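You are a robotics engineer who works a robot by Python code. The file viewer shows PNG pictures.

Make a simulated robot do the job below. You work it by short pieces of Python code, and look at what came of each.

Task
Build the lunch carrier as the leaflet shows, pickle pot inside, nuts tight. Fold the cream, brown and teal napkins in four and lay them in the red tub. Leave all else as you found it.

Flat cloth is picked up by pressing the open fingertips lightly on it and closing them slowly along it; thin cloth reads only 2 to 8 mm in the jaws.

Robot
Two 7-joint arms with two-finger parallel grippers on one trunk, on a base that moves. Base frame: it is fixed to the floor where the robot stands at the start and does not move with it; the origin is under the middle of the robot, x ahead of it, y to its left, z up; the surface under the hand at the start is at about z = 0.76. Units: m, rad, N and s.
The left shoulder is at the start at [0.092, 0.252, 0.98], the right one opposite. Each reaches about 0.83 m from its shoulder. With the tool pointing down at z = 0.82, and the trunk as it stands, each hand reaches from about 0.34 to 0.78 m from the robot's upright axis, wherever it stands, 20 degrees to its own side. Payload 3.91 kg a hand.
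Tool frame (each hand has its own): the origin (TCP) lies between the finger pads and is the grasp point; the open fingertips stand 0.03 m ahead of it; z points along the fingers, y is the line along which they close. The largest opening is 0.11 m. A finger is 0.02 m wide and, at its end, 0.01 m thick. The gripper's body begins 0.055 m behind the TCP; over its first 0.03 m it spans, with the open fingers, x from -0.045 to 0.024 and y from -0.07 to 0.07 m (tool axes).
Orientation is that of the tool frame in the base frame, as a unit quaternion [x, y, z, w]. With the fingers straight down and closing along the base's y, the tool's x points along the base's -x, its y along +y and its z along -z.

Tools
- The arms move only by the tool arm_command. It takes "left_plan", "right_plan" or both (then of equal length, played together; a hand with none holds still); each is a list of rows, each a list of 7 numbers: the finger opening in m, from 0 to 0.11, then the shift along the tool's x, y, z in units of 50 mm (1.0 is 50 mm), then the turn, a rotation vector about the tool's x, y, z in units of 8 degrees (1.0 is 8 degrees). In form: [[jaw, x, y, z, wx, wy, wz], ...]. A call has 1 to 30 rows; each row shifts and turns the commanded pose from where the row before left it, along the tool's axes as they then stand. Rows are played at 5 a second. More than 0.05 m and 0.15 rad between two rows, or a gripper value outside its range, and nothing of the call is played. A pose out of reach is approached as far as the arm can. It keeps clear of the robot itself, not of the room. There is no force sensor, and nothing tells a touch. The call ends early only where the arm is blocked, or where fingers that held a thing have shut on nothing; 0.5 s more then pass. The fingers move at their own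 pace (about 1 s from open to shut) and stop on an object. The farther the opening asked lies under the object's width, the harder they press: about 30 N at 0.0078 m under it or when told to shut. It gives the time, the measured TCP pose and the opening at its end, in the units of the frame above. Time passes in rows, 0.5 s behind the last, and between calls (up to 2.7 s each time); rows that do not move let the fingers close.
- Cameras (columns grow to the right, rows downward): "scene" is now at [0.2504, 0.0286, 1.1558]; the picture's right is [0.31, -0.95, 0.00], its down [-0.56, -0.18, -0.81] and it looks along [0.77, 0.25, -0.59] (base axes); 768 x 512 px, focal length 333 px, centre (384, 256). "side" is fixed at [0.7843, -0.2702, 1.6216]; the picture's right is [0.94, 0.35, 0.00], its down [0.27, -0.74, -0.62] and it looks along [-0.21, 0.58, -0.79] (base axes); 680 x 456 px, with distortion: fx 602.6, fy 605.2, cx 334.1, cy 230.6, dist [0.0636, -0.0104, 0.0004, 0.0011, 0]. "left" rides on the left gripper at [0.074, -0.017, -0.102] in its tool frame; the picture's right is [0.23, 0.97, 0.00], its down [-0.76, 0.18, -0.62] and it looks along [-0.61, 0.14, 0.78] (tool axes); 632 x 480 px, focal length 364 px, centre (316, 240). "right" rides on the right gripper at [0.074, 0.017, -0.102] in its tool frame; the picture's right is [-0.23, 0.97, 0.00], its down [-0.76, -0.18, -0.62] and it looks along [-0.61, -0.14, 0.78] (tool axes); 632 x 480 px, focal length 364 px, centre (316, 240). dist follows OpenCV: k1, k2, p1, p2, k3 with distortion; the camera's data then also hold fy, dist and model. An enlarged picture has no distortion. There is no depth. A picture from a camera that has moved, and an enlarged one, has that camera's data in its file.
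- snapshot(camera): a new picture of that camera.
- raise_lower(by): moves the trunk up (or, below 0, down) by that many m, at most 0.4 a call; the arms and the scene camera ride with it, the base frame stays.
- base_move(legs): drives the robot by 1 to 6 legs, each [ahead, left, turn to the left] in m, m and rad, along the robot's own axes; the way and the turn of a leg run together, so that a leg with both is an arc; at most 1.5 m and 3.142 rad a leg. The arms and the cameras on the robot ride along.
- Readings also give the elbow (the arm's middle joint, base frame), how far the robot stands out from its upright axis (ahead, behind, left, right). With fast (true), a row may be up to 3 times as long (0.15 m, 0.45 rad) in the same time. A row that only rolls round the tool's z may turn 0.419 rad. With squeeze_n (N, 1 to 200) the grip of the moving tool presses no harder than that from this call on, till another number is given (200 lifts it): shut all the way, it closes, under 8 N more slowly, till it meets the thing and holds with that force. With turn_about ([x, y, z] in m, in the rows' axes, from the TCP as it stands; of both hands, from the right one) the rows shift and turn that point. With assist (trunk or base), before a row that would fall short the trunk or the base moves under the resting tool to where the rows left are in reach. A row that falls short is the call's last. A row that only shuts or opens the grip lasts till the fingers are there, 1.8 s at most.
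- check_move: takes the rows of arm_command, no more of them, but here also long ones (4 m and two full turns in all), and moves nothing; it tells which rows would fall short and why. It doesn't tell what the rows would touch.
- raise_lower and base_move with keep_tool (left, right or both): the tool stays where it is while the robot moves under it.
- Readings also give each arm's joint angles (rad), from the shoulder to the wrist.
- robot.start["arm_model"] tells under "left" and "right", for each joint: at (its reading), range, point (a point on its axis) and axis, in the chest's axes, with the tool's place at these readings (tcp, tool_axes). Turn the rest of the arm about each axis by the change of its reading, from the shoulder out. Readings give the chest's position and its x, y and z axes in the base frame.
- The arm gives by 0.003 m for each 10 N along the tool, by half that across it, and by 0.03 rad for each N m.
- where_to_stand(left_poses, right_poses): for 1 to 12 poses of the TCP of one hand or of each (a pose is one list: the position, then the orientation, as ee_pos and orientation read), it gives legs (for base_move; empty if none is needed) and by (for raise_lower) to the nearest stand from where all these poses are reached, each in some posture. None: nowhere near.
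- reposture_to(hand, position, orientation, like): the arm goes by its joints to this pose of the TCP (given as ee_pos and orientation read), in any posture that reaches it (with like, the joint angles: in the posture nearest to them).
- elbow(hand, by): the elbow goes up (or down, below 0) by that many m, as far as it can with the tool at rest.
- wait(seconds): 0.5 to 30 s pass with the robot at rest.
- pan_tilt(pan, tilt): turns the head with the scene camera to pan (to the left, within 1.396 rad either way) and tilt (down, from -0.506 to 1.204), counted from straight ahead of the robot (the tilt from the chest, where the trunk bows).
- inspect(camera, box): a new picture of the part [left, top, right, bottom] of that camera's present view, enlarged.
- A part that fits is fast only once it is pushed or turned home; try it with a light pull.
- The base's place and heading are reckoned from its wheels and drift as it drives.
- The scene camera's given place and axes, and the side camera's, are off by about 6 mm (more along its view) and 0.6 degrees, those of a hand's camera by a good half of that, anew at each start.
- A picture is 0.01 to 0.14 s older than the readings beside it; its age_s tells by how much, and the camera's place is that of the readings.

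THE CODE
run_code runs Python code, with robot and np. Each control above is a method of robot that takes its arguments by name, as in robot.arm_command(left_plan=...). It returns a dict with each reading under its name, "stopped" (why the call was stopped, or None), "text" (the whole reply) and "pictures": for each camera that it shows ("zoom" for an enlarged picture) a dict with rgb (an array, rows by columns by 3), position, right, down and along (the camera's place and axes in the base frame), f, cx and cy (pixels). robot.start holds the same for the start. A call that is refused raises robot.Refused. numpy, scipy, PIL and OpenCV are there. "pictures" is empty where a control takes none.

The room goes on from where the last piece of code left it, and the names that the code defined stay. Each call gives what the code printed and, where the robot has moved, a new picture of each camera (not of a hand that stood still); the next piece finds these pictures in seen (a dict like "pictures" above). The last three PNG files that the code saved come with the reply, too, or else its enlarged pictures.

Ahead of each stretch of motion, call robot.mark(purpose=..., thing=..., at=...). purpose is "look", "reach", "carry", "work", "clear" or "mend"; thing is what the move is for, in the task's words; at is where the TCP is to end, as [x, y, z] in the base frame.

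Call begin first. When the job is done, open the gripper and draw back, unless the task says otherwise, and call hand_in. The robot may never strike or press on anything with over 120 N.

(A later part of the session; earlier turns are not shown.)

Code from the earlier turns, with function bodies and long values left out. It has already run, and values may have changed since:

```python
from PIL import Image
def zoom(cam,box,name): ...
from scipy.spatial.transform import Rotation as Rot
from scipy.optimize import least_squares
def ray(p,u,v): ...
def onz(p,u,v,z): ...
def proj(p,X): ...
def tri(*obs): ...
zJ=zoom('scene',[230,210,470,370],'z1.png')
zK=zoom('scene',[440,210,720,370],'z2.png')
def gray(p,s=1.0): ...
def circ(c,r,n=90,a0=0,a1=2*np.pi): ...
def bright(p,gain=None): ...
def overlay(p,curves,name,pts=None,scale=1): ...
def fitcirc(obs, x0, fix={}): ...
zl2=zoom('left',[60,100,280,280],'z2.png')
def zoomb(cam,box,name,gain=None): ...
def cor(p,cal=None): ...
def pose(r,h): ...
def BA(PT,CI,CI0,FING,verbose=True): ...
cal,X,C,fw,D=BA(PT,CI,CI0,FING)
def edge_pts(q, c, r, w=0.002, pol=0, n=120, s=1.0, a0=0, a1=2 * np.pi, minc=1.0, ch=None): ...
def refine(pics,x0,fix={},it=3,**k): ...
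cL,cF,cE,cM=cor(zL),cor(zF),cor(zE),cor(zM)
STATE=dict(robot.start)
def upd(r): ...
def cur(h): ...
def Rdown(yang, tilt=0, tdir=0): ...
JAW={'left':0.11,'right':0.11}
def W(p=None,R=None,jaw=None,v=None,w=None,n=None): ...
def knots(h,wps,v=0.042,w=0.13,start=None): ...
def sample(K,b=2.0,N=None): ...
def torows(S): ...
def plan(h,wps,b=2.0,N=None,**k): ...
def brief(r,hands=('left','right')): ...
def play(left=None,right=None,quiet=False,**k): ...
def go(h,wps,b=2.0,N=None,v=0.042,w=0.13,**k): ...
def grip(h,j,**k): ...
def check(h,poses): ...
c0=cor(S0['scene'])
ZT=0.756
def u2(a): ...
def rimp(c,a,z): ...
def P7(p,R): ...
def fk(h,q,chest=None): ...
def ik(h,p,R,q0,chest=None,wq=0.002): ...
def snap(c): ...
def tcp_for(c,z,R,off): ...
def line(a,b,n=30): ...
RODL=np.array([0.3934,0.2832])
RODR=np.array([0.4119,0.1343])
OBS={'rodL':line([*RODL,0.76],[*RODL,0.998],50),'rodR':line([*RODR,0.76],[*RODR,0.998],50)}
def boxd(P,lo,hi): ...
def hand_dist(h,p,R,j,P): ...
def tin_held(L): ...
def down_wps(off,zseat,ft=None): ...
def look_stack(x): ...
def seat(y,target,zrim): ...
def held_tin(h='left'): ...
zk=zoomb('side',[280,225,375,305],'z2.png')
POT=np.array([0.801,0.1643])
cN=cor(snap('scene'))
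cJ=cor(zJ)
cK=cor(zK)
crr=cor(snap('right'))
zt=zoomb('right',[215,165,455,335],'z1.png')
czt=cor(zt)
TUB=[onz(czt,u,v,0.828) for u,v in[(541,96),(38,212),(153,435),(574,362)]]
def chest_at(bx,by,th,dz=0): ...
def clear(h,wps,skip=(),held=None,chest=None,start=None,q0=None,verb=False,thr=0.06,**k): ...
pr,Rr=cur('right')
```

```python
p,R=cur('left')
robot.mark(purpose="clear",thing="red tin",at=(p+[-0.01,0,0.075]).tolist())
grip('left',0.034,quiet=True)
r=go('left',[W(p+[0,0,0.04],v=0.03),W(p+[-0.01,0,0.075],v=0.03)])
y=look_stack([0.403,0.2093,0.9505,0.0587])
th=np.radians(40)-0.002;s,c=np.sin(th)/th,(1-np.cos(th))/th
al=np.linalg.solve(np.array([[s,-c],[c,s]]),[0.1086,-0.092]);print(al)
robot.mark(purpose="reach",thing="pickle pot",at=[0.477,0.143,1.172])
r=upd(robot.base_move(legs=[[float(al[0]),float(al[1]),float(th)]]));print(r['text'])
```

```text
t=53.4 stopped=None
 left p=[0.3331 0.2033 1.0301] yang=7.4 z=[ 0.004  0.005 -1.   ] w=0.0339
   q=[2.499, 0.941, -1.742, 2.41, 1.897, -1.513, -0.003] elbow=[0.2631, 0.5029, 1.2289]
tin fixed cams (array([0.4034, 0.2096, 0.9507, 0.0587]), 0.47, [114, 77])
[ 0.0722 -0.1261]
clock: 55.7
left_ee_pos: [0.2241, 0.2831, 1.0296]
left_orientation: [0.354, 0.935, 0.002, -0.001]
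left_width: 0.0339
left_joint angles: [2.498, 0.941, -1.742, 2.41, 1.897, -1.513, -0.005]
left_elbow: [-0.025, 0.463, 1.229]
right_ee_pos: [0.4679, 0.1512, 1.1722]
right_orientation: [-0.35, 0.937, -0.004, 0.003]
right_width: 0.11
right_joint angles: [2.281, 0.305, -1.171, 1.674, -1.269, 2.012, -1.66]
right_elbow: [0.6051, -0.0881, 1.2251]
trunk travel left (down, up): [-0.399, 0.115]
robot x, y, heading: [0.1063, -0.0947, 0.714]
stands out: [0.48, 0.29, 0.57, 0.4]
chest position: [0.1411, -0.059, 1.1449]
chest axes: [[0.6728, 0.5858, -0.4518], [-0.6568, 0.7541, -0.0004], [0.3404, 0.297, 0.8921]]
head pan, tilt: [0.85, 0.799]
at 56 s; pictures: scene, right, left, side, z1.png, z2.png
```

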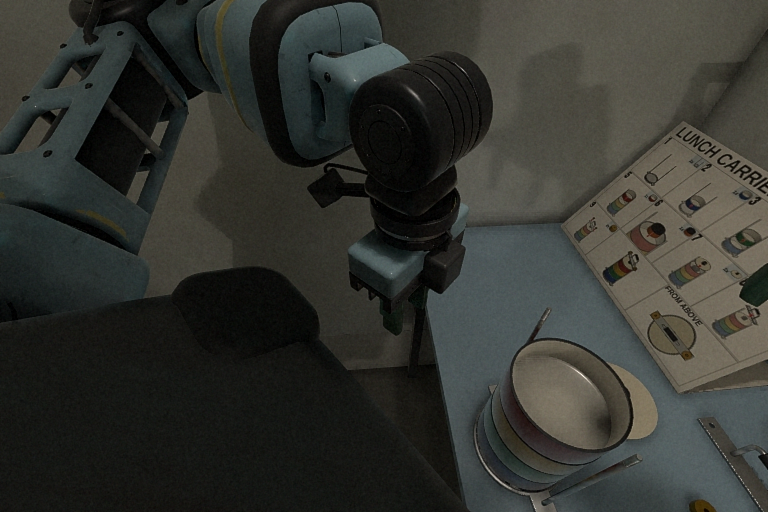

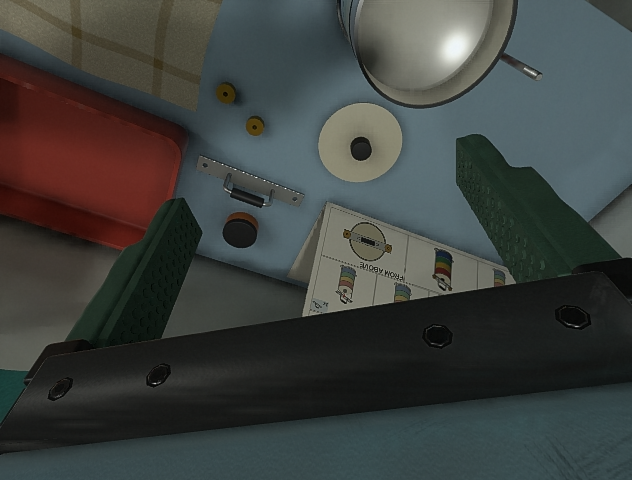

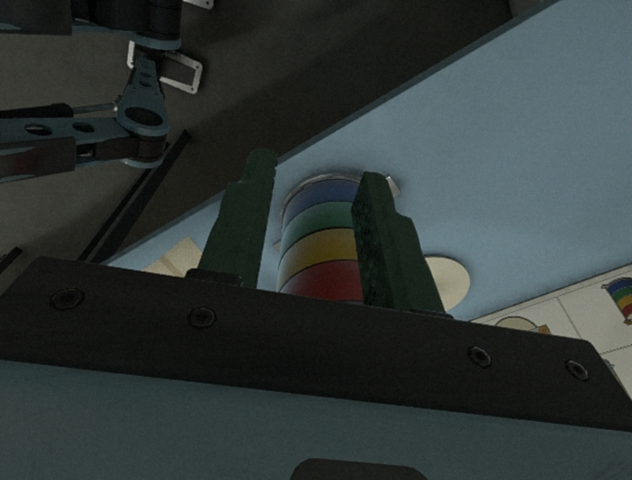

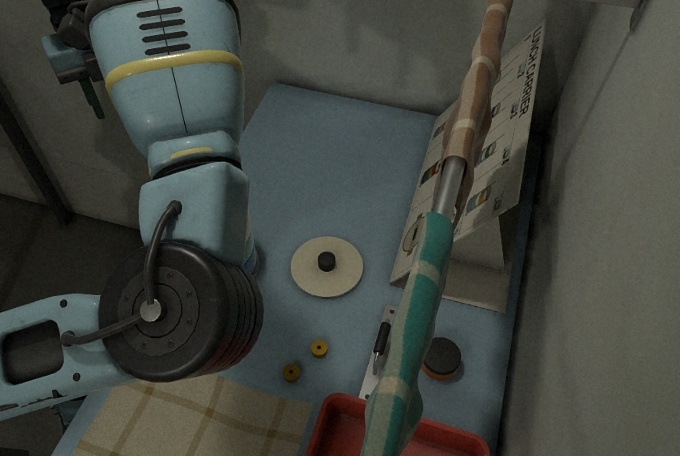

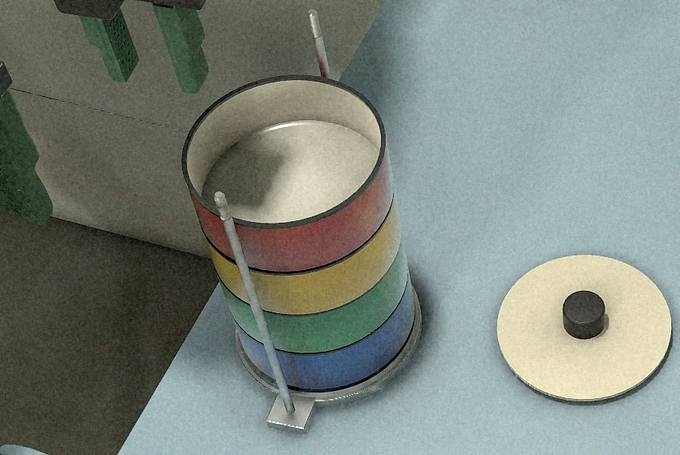

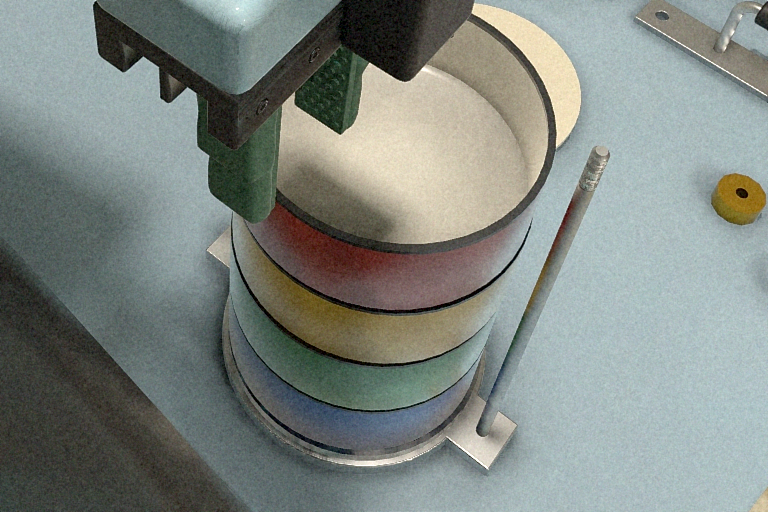

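```python
robot.mark(purpose="look",thing="pickle pot and carrier",at=[0.4679,0.1512,1.1722])
r=upd(robot.pan_tilt(pan=-0.08,tilt=0.82))
za=zoomb('right',[185,70,415,255],'z1.png')
ca=cor(za)
for n in('holeR','holeL','n1','n2','napFL'): print(n,proj(ca,X[n]))
cs_=cor(snap('scene'))
for n in('holeR','holeL','n1','n2','napFL','rodLt','rodRt'): print(n,proj(cs_,X[n]))
```

```text
holeR [[ 51.7739 239.2321]]
holeL [[286.6359 331.2369]]
n1 [[181.0356 141.4738]]
n2 [[104.5962  52.9821]]
napFL [[27.4469 96.9587]]
holeR [[500.0911 300.6032]]
holeL [[432.7482 269.4329]]
n1 [[457.7552 320.2174]]
n2 [[477.3427 344.9639]]
napFL [[502.3759 338.3415]]
rodLt [[278.5953 280.6534]]
rodRt [[388.5437 333.681 ]]
at 57 s; pictures: scene, side, z1.png
```

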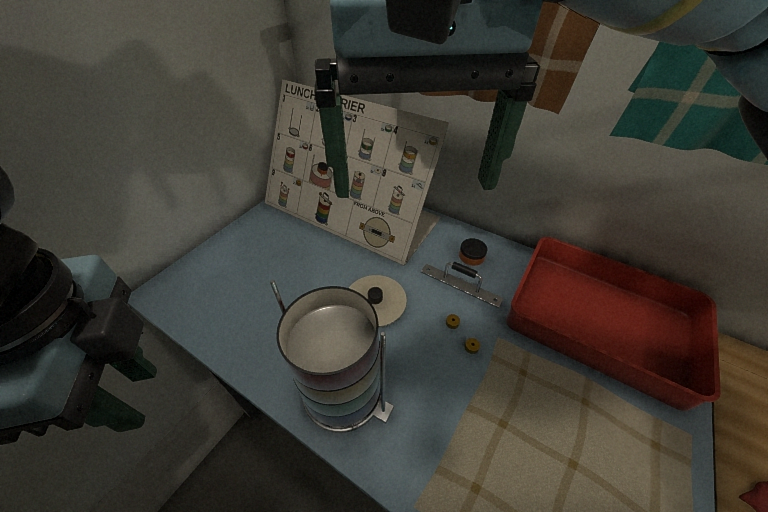

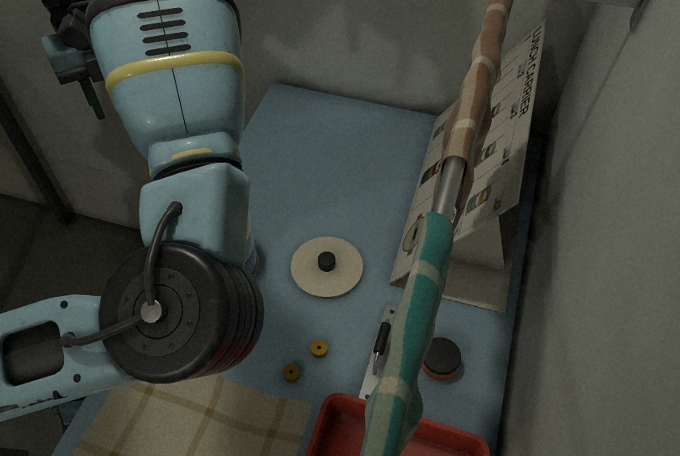

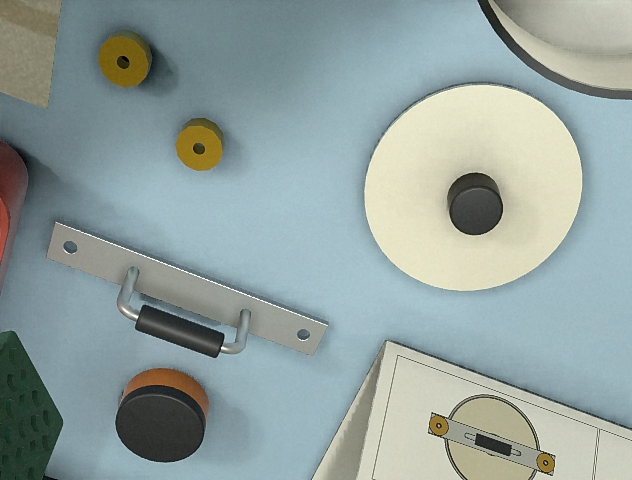

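```python
zb=zoomb('scene',[400,230,580,360],'z1.png')
zc=zoomb('scene',[255,265,420,440],'z2.png')
zd=zoomb('right',[400,0,560,120],'z3.png')
```

```text
at 57 s; pictures: z1.png, z2.png, z3.png
```

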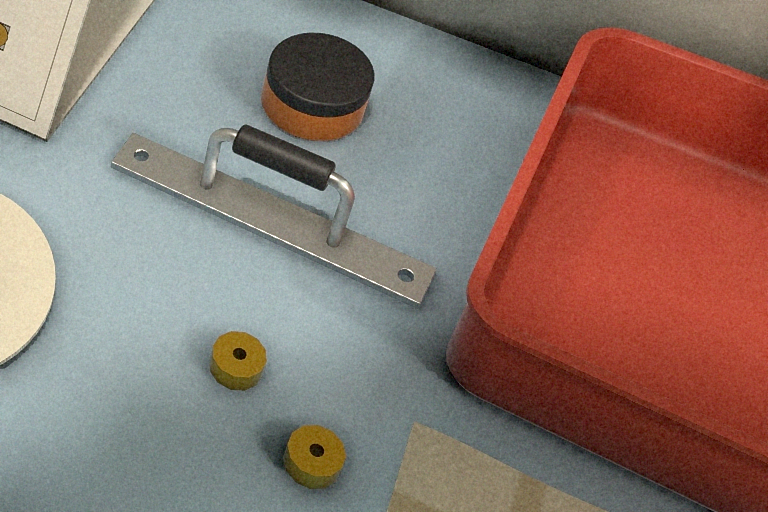

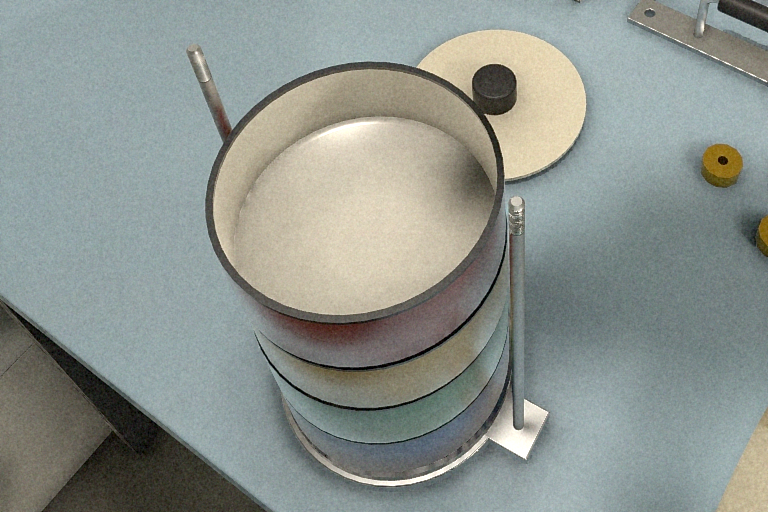

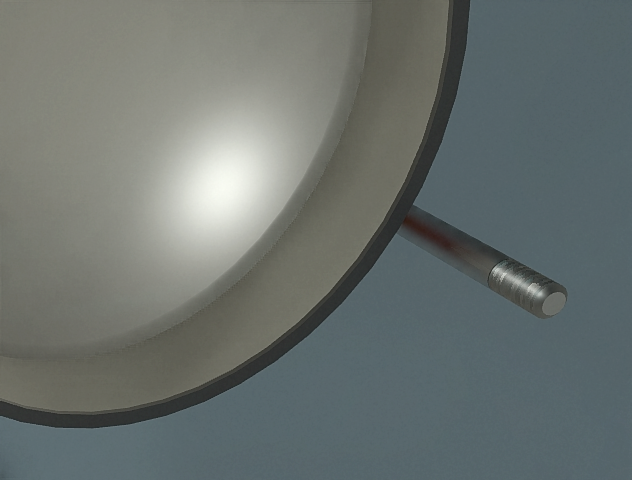

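```python
DR=[np.zeros(3)]   # told -> world: (dx,dy,dtheta), one entry per stand
def T_of(d): return Rot.from_euler('z',d[2]),np.array([d[0],d[1],0.])
_cor0=cor
def cor(p,cal=None,d=None):
    q=_cor0(p,cal)
    if p['cam']!='side':
        R,t=T_of(DR[p.get('ep',0)] if d is None else d)
        q['position']=R.apply(q['position'])+t
        for k in('right','down','along'): q[k]=R.apply(q[k])
    return q
def cur(h):
    R,t=T_of(DR[-1]);return R.apply(STATE[h+'_ee_pos'])+t,R*Rot.from_quat(STATE[h+'_orientation'])
def told(p):
    R,t=T_of(DR[-1]);return R.inv().apply(np.array(p,float)-t)
def mark(purpose,thing,at): robot.mark(purpose=purpose,thing=thing,at=[round(float(x),4) for x in told(at)])
_fk0=fk
def fk(h,q,chest=None):
    if chest is None:
        R,t=T_of(DR[-1]);chest=(R.apply(STATE['chest position'])+t,R.as_matrix()@np.array(STATE['chest axes']).T)
    return _fk0(h,q,chest)
def snap(c):
    p=robot.snapshot(camera=c)['pictures'][c];p['cam']=c;p['ep']=len(DR)-1;return p
def zoomb(cam,box,name=None,gain=None):
    p=robot.inspect(camera=cam, box=[int(round(b)) for b in box])['pictures']['zoom'];p['cam']=cam;p['ep']=len(DR)-1
    if name: Image.fromarray(bright(p,gain)).save(name)
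    return p
def zoomat(cam,Xw,half,name=None,gain=None):
    s=cor(snap(cam));u,v=proj(s,Xw)[0];H,Wd=s['rgb'].shape[:2];hv=half*H/Wd
    u=np.clip(u,half,Wd-half);v=np.clip(v,hv,H-hv)
    return zoomb(cam,[u-half,v-hv,u+half,v+hv],name,gain)
def brief(r,hands=('left','right')):
    s='t=%.1f stopped=%s'%(r['clock'],r['stopped'])
    for h in hands:
        p,R=cur(h);R=R.as_matrix()
        s+='\n %s p=%s yang=%.1f z=%s w=%.4f\n   q=%s elbow=%s'%(h,p,np.degrees(np.arctan2(R[1,1],R[0,1])),np.round(R[:,2],3),r[h+'_width'],r[h+'_joint angles'],r[h+'_elbow'])
    print(s)
def fitdrift(obs,d0=np.zeros(3)):
    def res(d):
        out=[]
        for p,Xw,u,v in obs:
            q=cor(p,d=d);out+=list((proj(q,Xw)[0]-[u,v])/q['f']*np.linalg.norm(Xw-q['position'])*1000)
        return np.array(out)
    s=least_squares(res,d0,x_scale=0.001);return s.x,np.round(s.fun.reshape(-1,2),1).tolist()
X['holeR']=np.array([0.7138,0.0730,0.7617])
obsS=[(zb,X['holeL'],141.5,155),(zb,X['holeR'],406,274.5),(zb,X['n1'],239.5,353.5),(zb,X['n2'],317,450),(zb,X['napFL'],415,423),(zc,X['earRF'],549,413),(zc,X['earRN'],528,458),(zc,np.r_[RODR,0.998],516.5,201),(zc,np.r_[RODL,0.998],193.5,48)]
obsR=[(za,X['holeL'],303.5,335),(za,X['holeR'],70,247),(za,X['n1'],199,148.5),(za,X['n2'],123,62),(za,X['napFL'],48,108),(zd,np.r_[RODL,0.998],554,303)]
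print(fitdrift(obsS));print(fitdrift(obsR));d,e=fitdrift(obsS+obsR);print(d,e)
```

```text
(array([ 0.0021,  0.0013, -0.0133]), [[-0.3, -0.2], [-0.4, 0.2], [0.4, 0.0], [0.4, 0.0], [0.4, -0.1], [0.8, -0.1], [0.1, 0.7], [-0.5, -0.8], [-1.0, -0.5]])
(array([-0.0018,  0.0022, -0.0194]), [[0.8, 0.2], [0.8, 0.2], [-0.4, 0.1], [-0.7, 0.2], [-1.5, -0.4], [1.0, 0.4]])
[ 0.0001  0.0023 -0.0173] [[-1.3, -1.7], [-1.5, -1.9], [-0.2, -1.8], [-0.1, -2.1], [-0.3, -2.4], [1.1, -1.9], [0.5, -1.1], [-0.1, -2.2], [-0.7, -1.3], [-0.1, -1.5], [-0.4, -2.0], [-1.2, -2.1], [-1.6, -2.3], [-2.6, -2.9], [1.4, -1.7]]
at 57 s; pictures: none, as the robot has not moved
```

```python
DR.append(np.array([0.0021,0.0013,-0.0133]))
for p_ in(za,zb,zc,zd): p_['ep']=1
Rg=Rdown(128,20,38);g=np.r_[POT,0.796];a=Rg.apply([0,0,1.])
wps=[W([0.55,0.11,1.03],Rdown(129,10,38),0.1),W([0.62,0.1,0.94],Rg,0.088),W(g-[0.075,0.035,-0.078]),W(g-a*0.052,v=0.03)]
clear('right',wps+[W(g)],verb=True)
check('right',[(k['p'],k['R'] or Rg) for k in wps]+[(g,Rg)])
```

```text
0 [0.473 0.146 1.172] [ 2.31  0.32 -1.2   1.67 -1.25  1.99 -1.67] [ 0.61 -0.1   1.23] 0.0
1 [0.481 0.142 1.158] [ 2.28  0.35 -1.21  1.72 -1.28  1.97 -1.67] [ 0.61 -0.11  1.22] 0.0
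2 [0.497 0.135 1.128] [ 2.23  0.41 -1.24  1.8  -1.36  1.92 -1.69] [ 0.62 -0.12  1.2 ] 0.0
3 [0.516 0.126 1.092] [ 2.17  0.49 -1.27  1.89 -1.45  1.87 -1.71] [ 0.64 -0.15  1.18] 0.0
4 [0.536 0.117 1.056] [ 2.1   0.57 -1.31  1.96 -1.55  1.81 -1.74] [ 0.64 -0.17  1.16] 0.0
5 [0.558 0.11  1.022] [ 2.05  0.64 -1.35  2.   -1.67  1.74 -1.77] [ 0.65 -0.19  1.14] 0.0
6 [0.582 0.105 0.989] [ 1.99  0.7  -1.39  2.03 -1.79  1.66 -1.81] [ 0.65 -0.21  1.13] 0.0
7 [0.608 0.103 0.957] [ 1.93  0.75 -1.44  2.02 -1.92  1.57 -1.86] [ 0.65 -0.23  1.11] 0.0
8 [0.638 0.106 0.93 ] [ 1.89  0.77 -1.47  1.95 -1.99  1.49 -1.92] [ 0.65 -0.24  1.1 ] 0.0
9 [0.672 0.114 0.908] [ 1.86  0.76 -1.48  1.83 -2.02  1.41 -2.01] [ 0.65 -0.23  1.09] 0.0
10 [0.706 0.124 0.887] [ 1.83  0.73 -1.49  1.68 -2.03  1.34 -2.11] [ 0.65 -0.22  1.08] 0.0
11 [0.736 0.134 0.87 ] [ 1.82  0.69 -1.5   1.54 -2.02  1.28 -2.21] [ 0.65 -0.21  1.08] 0.0
12 [0.762 0.143 0.857] [ 1.8   0.64 -1.5   1.39 -2.    1.23 -2.3 ] [ 0.64 -0.2   1.07] 0.0
13 [0.783 0.153 0.838] [ 1.78  0.59 -1.5   1.24 -1.99  1.17 -2.38] [ 0.64 -0.18  1.06] 0.0
14 [0.796 0.161 0.812] [ 1.75  0.53 -1.5   1.1  -1.99  1.11 -2.45] [ 0.63 -0.16  1.05] 0.0
15 [0.801 0.164 0.796] [ 1.73  0.49 -1.5   1.03 -1.98  1.08 -2.48] [ 0.63 -0.15  1.04] 0.0
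15 rows {'leaflet': (0.049, 'body', 15), 'hang': (0.02, 'arm', 12), 'tub': (0.036, 'body', 15), 'handle': (0.02, 'f', 12), 'wallB': (0.043, 'body', 15)} q end [ 1.73  0.49 -1.5   1.03 -1.98  1.08 -2.48] ik err 0.000
every row is in reach
at 57 s; pictures: scene, side
```

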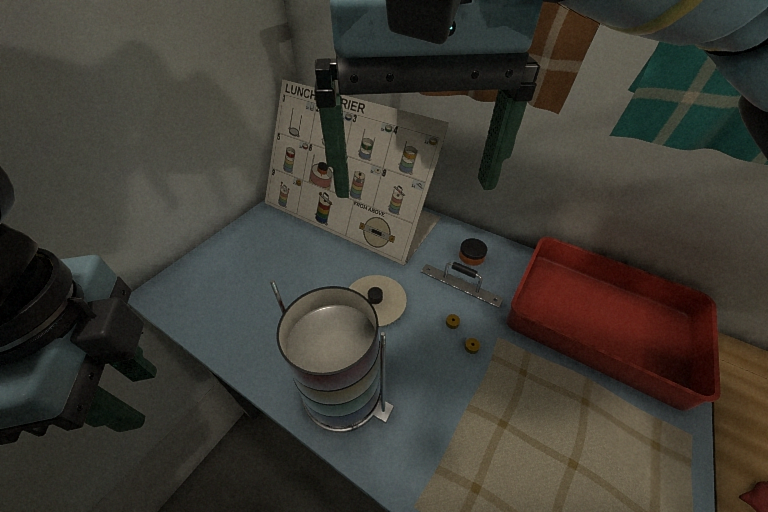

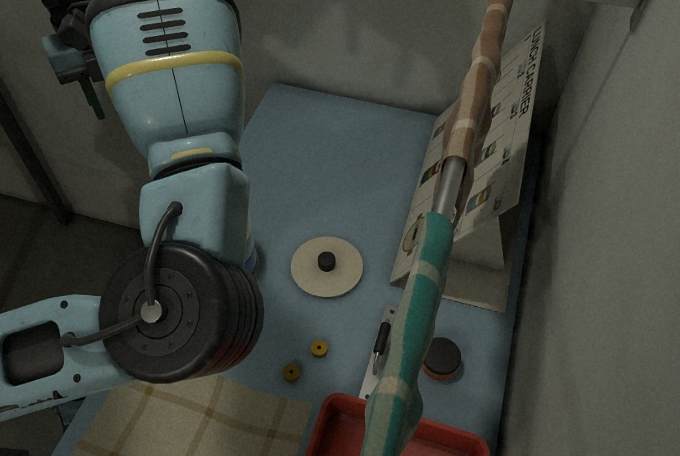

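```python
mark("reach","pickle pot",g)
r=go('right',wps)
za=zoomat('right',np.r_[POT,0.78],130,'z1.png');ca=cor(za)
overlay(ca,[circ(np.r_[POT,0.786],0.029),circ(np.r_[POT,ZT],0.029)],'z1.png')
```

```text
t=60.5 stopped=None
 right p=[0.7866 0.1532 0.8447] yang=128.4 z=[ 0.264  0.211 -0.941] w=0.0881
   q=[1.888, 0.583, -1.665, 1.225, -1.873, 1.103, -2.372] elbow=[0.6438, -0.166, 1.0893]
at 60 s; pictures: scene, right, side, z1.png
```

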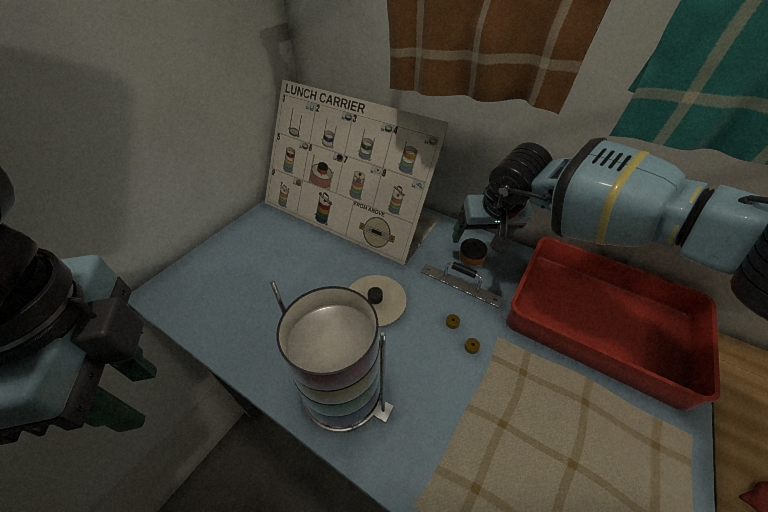

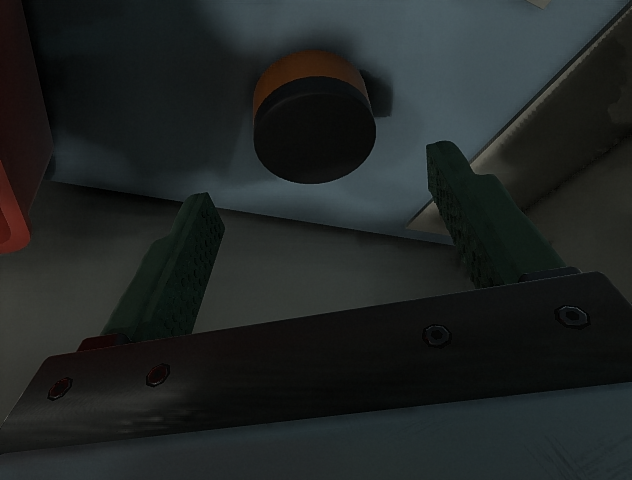

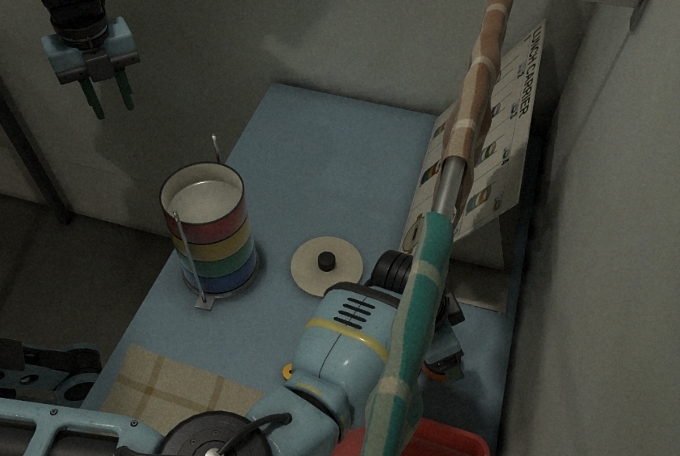

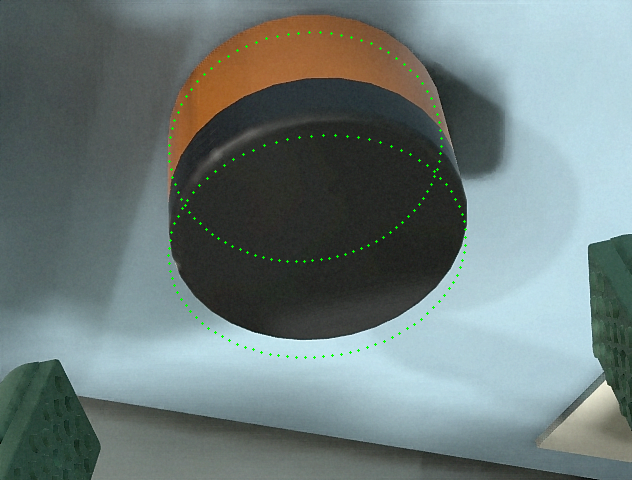

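```python
top=[(169,222),(467,212),(305,339),(330,119),(200,297),(420,301),(250,329),(370,328)]
print(fitcirc([(ca,top)],[0.8,0.164,0.786,0.029],{3:0.0287}),fitcirc([(ca,top)],[0.8,0.164,0.786,0.029],{2:0.786}))
print(refine([ca],fitcirc([(ca,top)],[0.8,0.164,0.786,0.029],{3:0.0287})[0],{3:0.0287},pol=1,w=0.0015))
zs=zoomat('scene',np.r_[POT,0.80],70,'z2.png')
p,R=cur('right');j=STATE['right_width']
tips=np.array([p+R.apply([sx*0.01,sy*j/2,0.03]) for sx in(-1,1) for sy in(-1,1)])
overlay(cor(zs),[tips,circ(np.r_[POT,0.786],0.029)],'z2.png')
```

```text
(array([0.7996, 0.1645, 0.782 , 0.0287]), np.float64(0.46359736209025587)) (array([0.7964, 0.1626, 0.786 , 0.0278]), np.float64(0.45036247115051325))
(array([0.8007, 0.165 , 0.7815, 0.0287]), 0.42, [96])
at 60 s; pictures: z2.png
```

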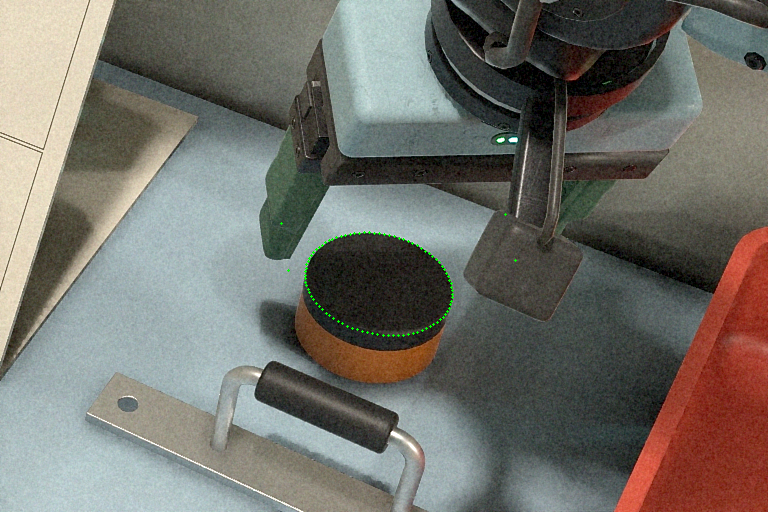

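```python
g=np.array([0.7952,0.1608,0.790])
r=play(right=plan('right',[W(g,Rg,0.082,v=0.022)])+[[0.03,0,0,0,0,0,0]],squeeze_n=15)
za=zoomb('right',[150,60,480,310],'z1.png')
zs=zoomat('scene',np.r_[POT,0.80],70,'z2.png')
```

```text
t=63.3 stopped=None
 right p=[0.7954 0.1613 0.7903] yang=127.8 z=[ 0.275  0.215 -0.937] w=0.0556
   q=[1.798, 0.508, -1.676, 1.07, -1.901, 0.997, -2.407] elbow=[0.6332, -0.1461, 1.06]
at 63 s; pictures: scene, right, side, z1.png, z2.png
```

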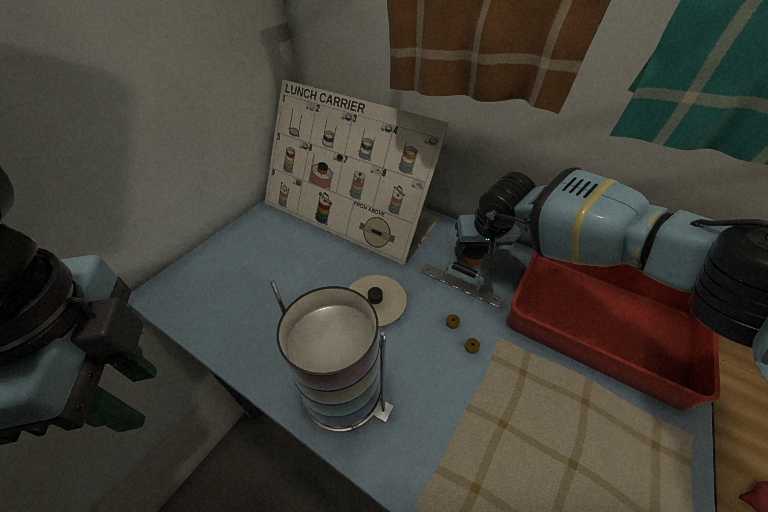

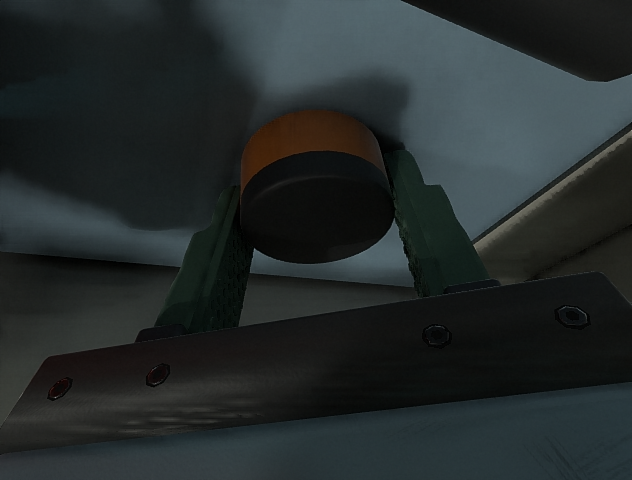

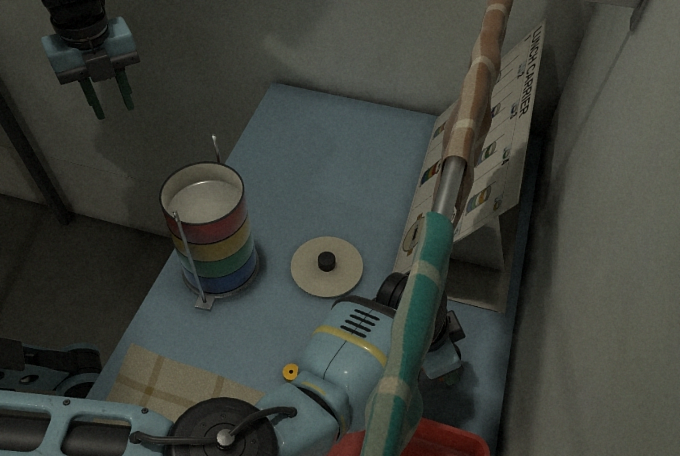

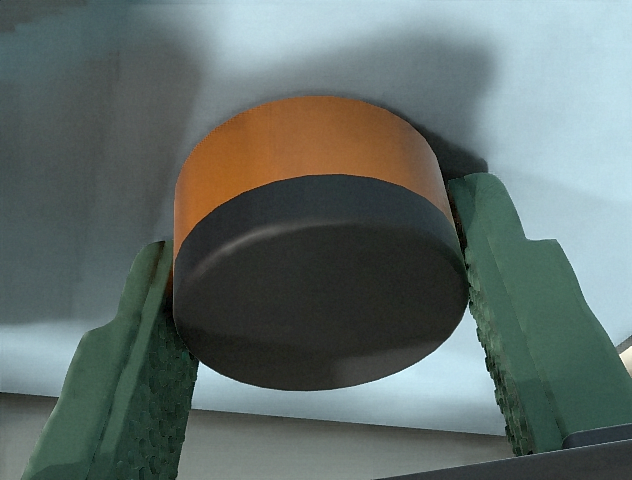

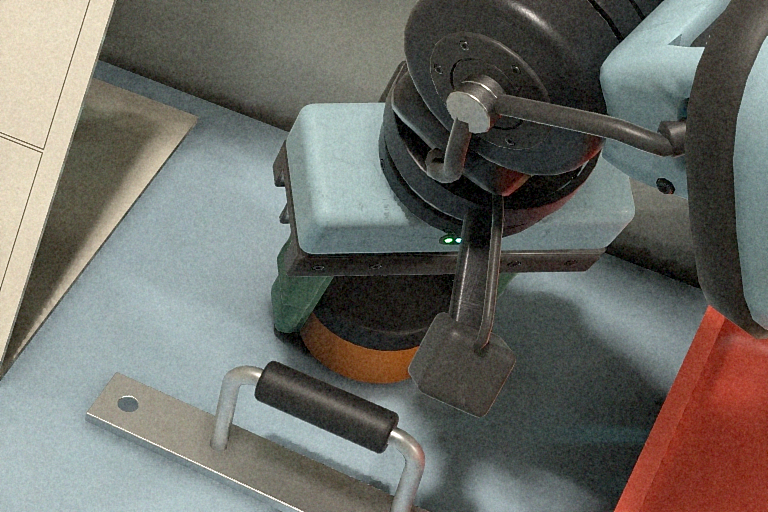

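```python
p,R=cur('right')
potc=R.inv().apply(np.array([0.8003,0.1647,0.752])-p);potax=R.inv().apply([0,0,1.])
def pot_held(L):
    d=L-potc;h=d@potax;rr=np.linalg.norm(d-h[:,None]*potax,axis=1)
    return np.hypot(np.maximum(rr-0.029,0),np.maximum(np.maximum(-h,h-0.03),0))
Rp=Rot.from_euler('z',42,degrees=True)*R
STK=np.array([0.4034,0.2095])
c=np.r_[STK,0.909]-Rp.apply(potc);print(c)
wps=[W(p+[0,0,0.035],v=0.025),W([0.765,0.15,0.868],v=0.035),W([0.68,0.13,0.888],v=0.04),W([0.58,0.15,0.965],Rot.from_euler('z',12,degrees=True)*R),W([0.48,0.19,1.04],Rot.from_euler('z',32,degrees=True)*R),W(c+[0,0,0.09],Rp),W(c+[0,0,0.02],v=0.025)]
clear('right',wps+[W(c)],held=pot_held)
check('right',[(k['p'],k['R'] or (R if i<3 else Rp)) for i,k in enumerate(wps)]+[(c,Rp)])
```

```text
[0.4021 0.2037 0.9473]
19 rows {'rodL': (0.045, 'held', 16), 'rodR': (0.015, 'wrist', 19), 'leaflet': (0.05, 'body', 1), 'hang': (0.017, 'arm', 4), 'tub': (0.032, 'body', 0), 'handle': (0.022, 'body', 0), 'stack': (0.025, 'f', 19), 'wallB': (0.048, 'body', 1)} q end [ 2.06  0.28 -1.62  2.04 -1.89  1.35 -2.03] ik err 0.000
every row is in reach
at 63 s; pictures: scene, side
```

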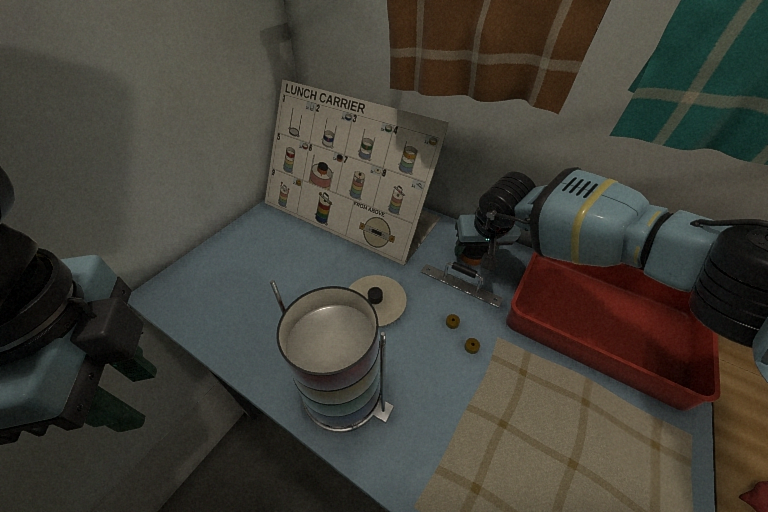

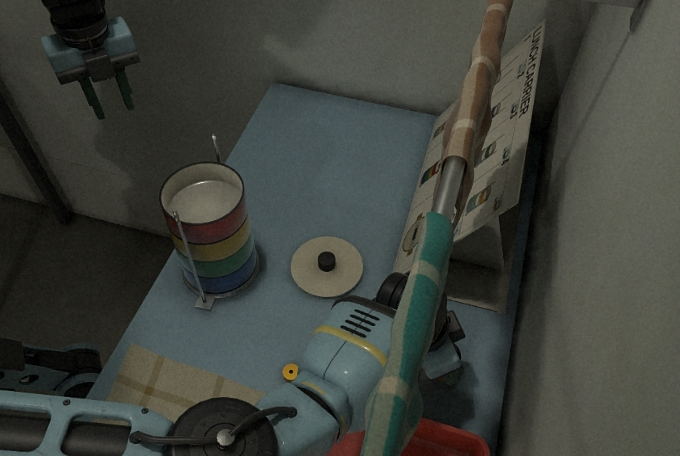

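```python
mark("carry","pickle pot into the red tin",c)
r=go('right',wps)
q=cor(snap('right'))
xr=refine([q],[*STK,0.9507,0.0587],{3:0.0587},pol=-1,w=0.005);print(xr)
overlay(q,[circ(xr[0][:3],0.0587),circ(xr[0][:3]-[0,0,0.042],0.0587)],'z1.png')
zs=zoomat('scene',np.r_[STK,0.98],120,'z2.png')
zl=zoomb('left',[220,150,460,330],'z3.png')
```

```text
t=67.3 stopped=None
 right p=[0.4015 0.2052 0.9668] yang=169.6 z=[ 0.064  0.341 -0.938] w=0.0554
   q=[2.121, 0.276, -1.618, 2.037, -1.833, 1.351, -2.025] elbow=[0.608, -0.069, 1.161]
(array([0.4037, 0.213 , 0.9477, 0.0587]), 0.41, [95])
at 67 s; pictures: scene, right, side, z1.png, z2.png, z3.png
```

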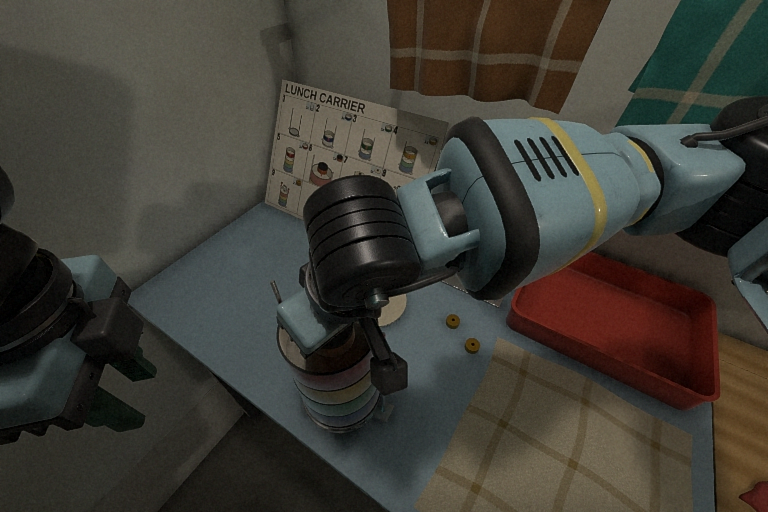

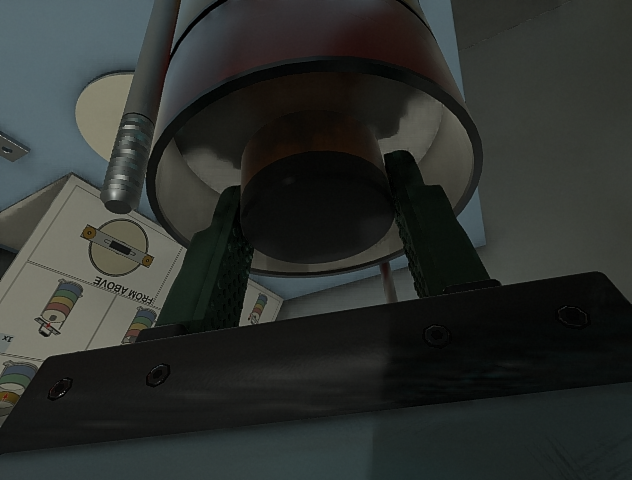

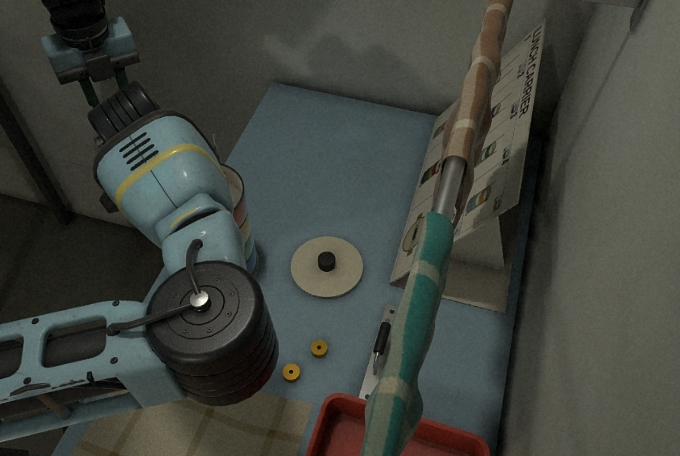

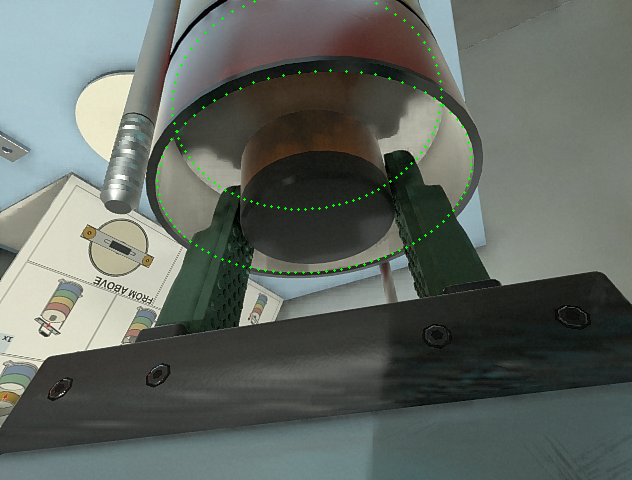

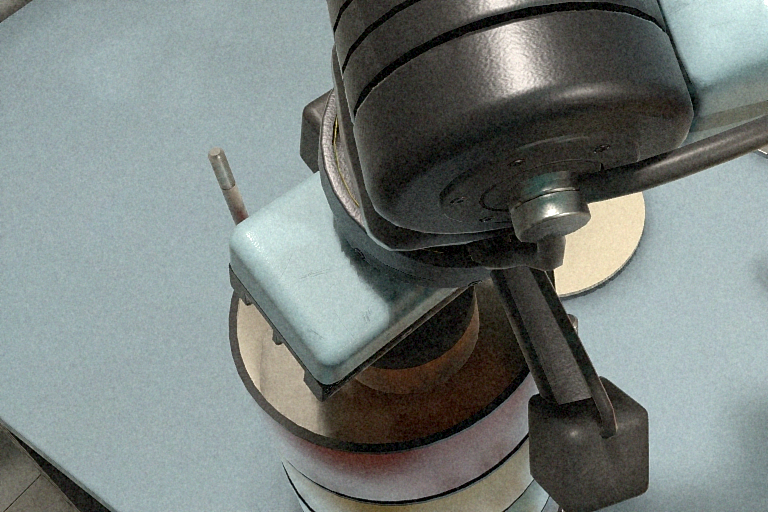

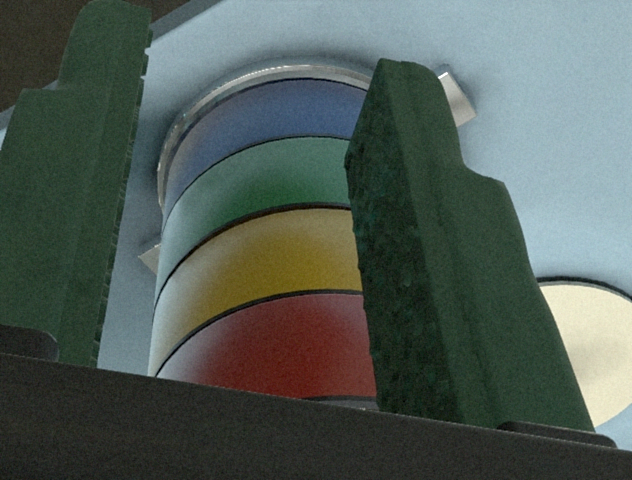

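```python
p,R=cur('right')
t=np.array([0.4022,0.2068,0.9435])
L=R.inv().apply(np.array([0.412,0.138,0.995])-t);print('rod top in tool',L)
r=go('right',[W(t,Rp,v=0.008)],b=1)
zs=zoomat('scene',np.r_[STK,0.98],120,'z2.png')
```

```text
rod top in tool [ 0.044  -0.0222 -0.0711]
t=68.6 stopped=None
 right p=[0.4034 0.2069 0.944 ] yang=169.9 z=[ 0.059  0.345 -0.937] w=0.0554
   q=[2.08, 0.276, -1.653, 2.03, -1.887, 1.319, -2.026] elbow=[0.609, -0.0689, 1.147]
at 69 s; pictures: scene, right, side, z2.png
```

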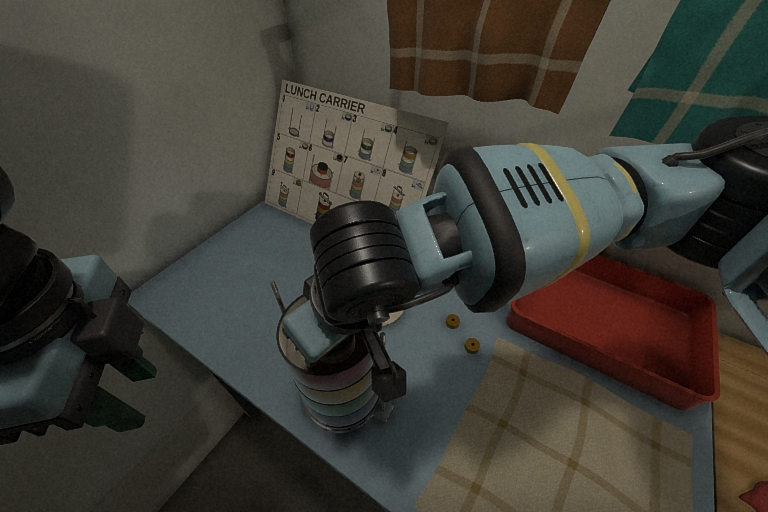

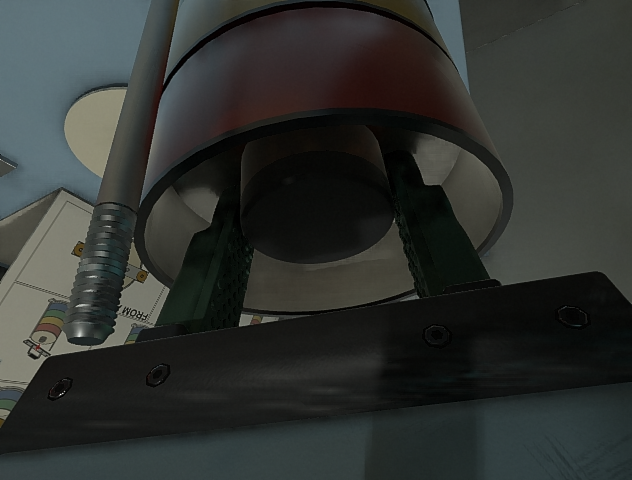

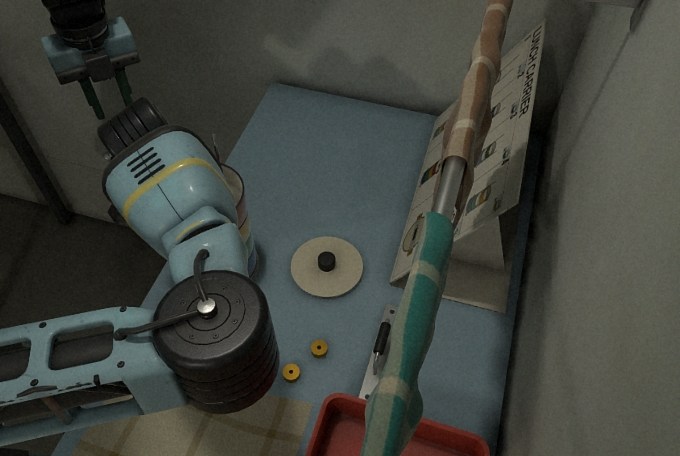

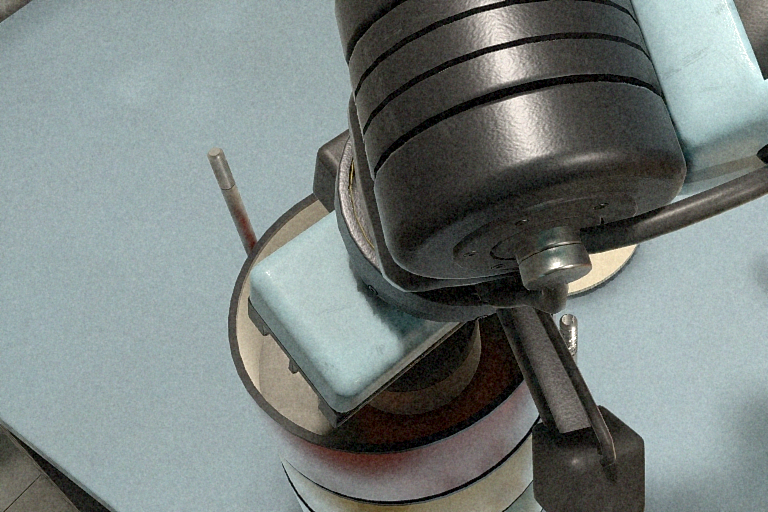

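```python
ck=cor(zk)
kn=[(285,193),(385,193),(335,150),(335,228)]
print(refine([ck,cor(zl2),cF],[0.5758,0.2685,0.7663,0.0623],pol=-1,w=0.0015))
print(fitcirc([(ck,kn)],[0.5758,0.2685,0.785,0.012],{0:0.5758,1:0.2685}))
LID=np.array([0.5758,0.2685]);Rl_=Rdown(160);g=np.r_[LID+[0,0.002],0.797]
p,R=cur('right')
wps=[W(p+[0,0,0.04],v=0.025),W(p+[0.01,0.005,0.075],jaw=0.07),W([0.53,0.25,1.0],Rdown(163,6,80),0.06),W([0.572,0.268,0.92],Rl_,0.05),W(g+[0,0,0.035],v=0.035)]
JAW['right']=0.07
clear('right',wps+[W(g)])
check('right',[(k['p'],k['R'] or (R if i<2 else Rl_)) for i,k in enumerate(wps)]+[(g,Rl_)])
```

```text
(array([0.5764, 0.2682, 0.7663, 0.0622]), 0.26, [117, 98, 120])
(array([0.5758, 0.2685, 0.7875, 0.0143]), np.float64(0.5921326621160923))
13 rows {'rodL': (0.034, 'f', 4), 'rodR': (0.013, 'wrist', 0), 'stack': (0.006, 'f', 2)} q end [ 1.84  0.08 -1.72  1.   -1.65  1.32 -2.72] ik err 0.000
every row is in reach
at 69 s; pictures: scene, side
```

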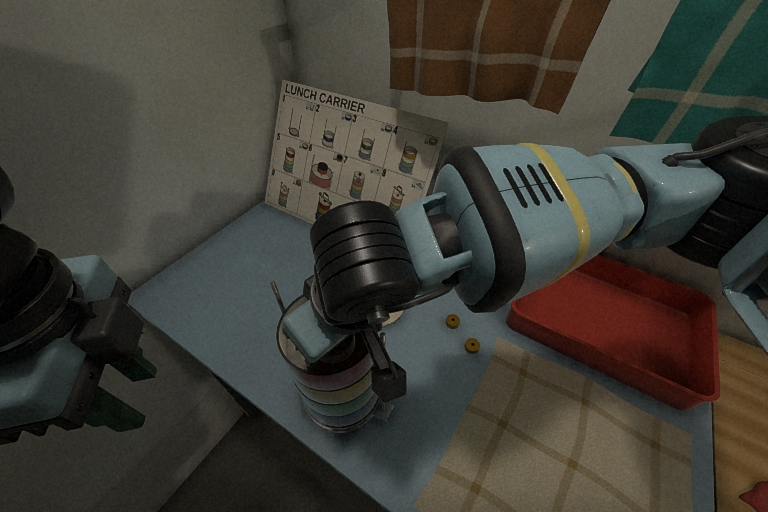

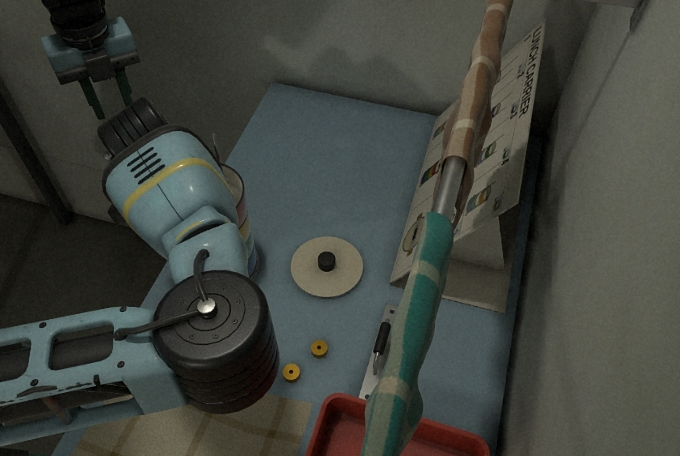

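```python
wps=[W(p+[0,0,0.045],v=0.025),W(p+[0.005,0.003,0.08],jaw=0.068),W([0.53,0.25,1.005],Rdown(163,6,80),0.06),W([0.572,0.268,0.92],Rl_,0.052),W(g+[0,0,0.035],v=0.035)]
mark("clear","pickle pot",p+[0,0,0.08])
grip('right',0.068,quiet=True)
mark("reach","lid",g)
r=go('right',wps)
q=cor(snap('right'))
xl=refine([q],[*LID,0.764,0.0622],{3:0.0622},pol=-1,w=0.005);print(xl)
overlay(q,[circ(xl[0][:3],0.0622),circ(xl[0][:3]+[0,0,0.0212],0.0135)],'z1.png')
zs=zoomat('scene',np.r_[STK,0.93],110,'z2.png')
print(refine([cor(zs)],[*STK,0.9507,0.0587],{3:0.0587},pol=-1,w=0.003))
```

```text
t=72.2 stopped=None
 right p=[0.5751 0.27   0.8317] yang=160.1 z=[-0.002 -0.001 -1.   ] w=0.0537
   q=[1.887, 0.11, -1.686, 1.059, -1.639, 1.382, -2.698] elbow=[0.5739, -0.0261, 1.082]
(array([0.5753, 0.2689, 0.7621, 0.0622]), 0.18, [97])
(array([0.4035, 0.2102, 0.9507, 0.0587]), 0.27, [120])
at 72 s; pictures: scene, right, side, z1.png, z2.png
```

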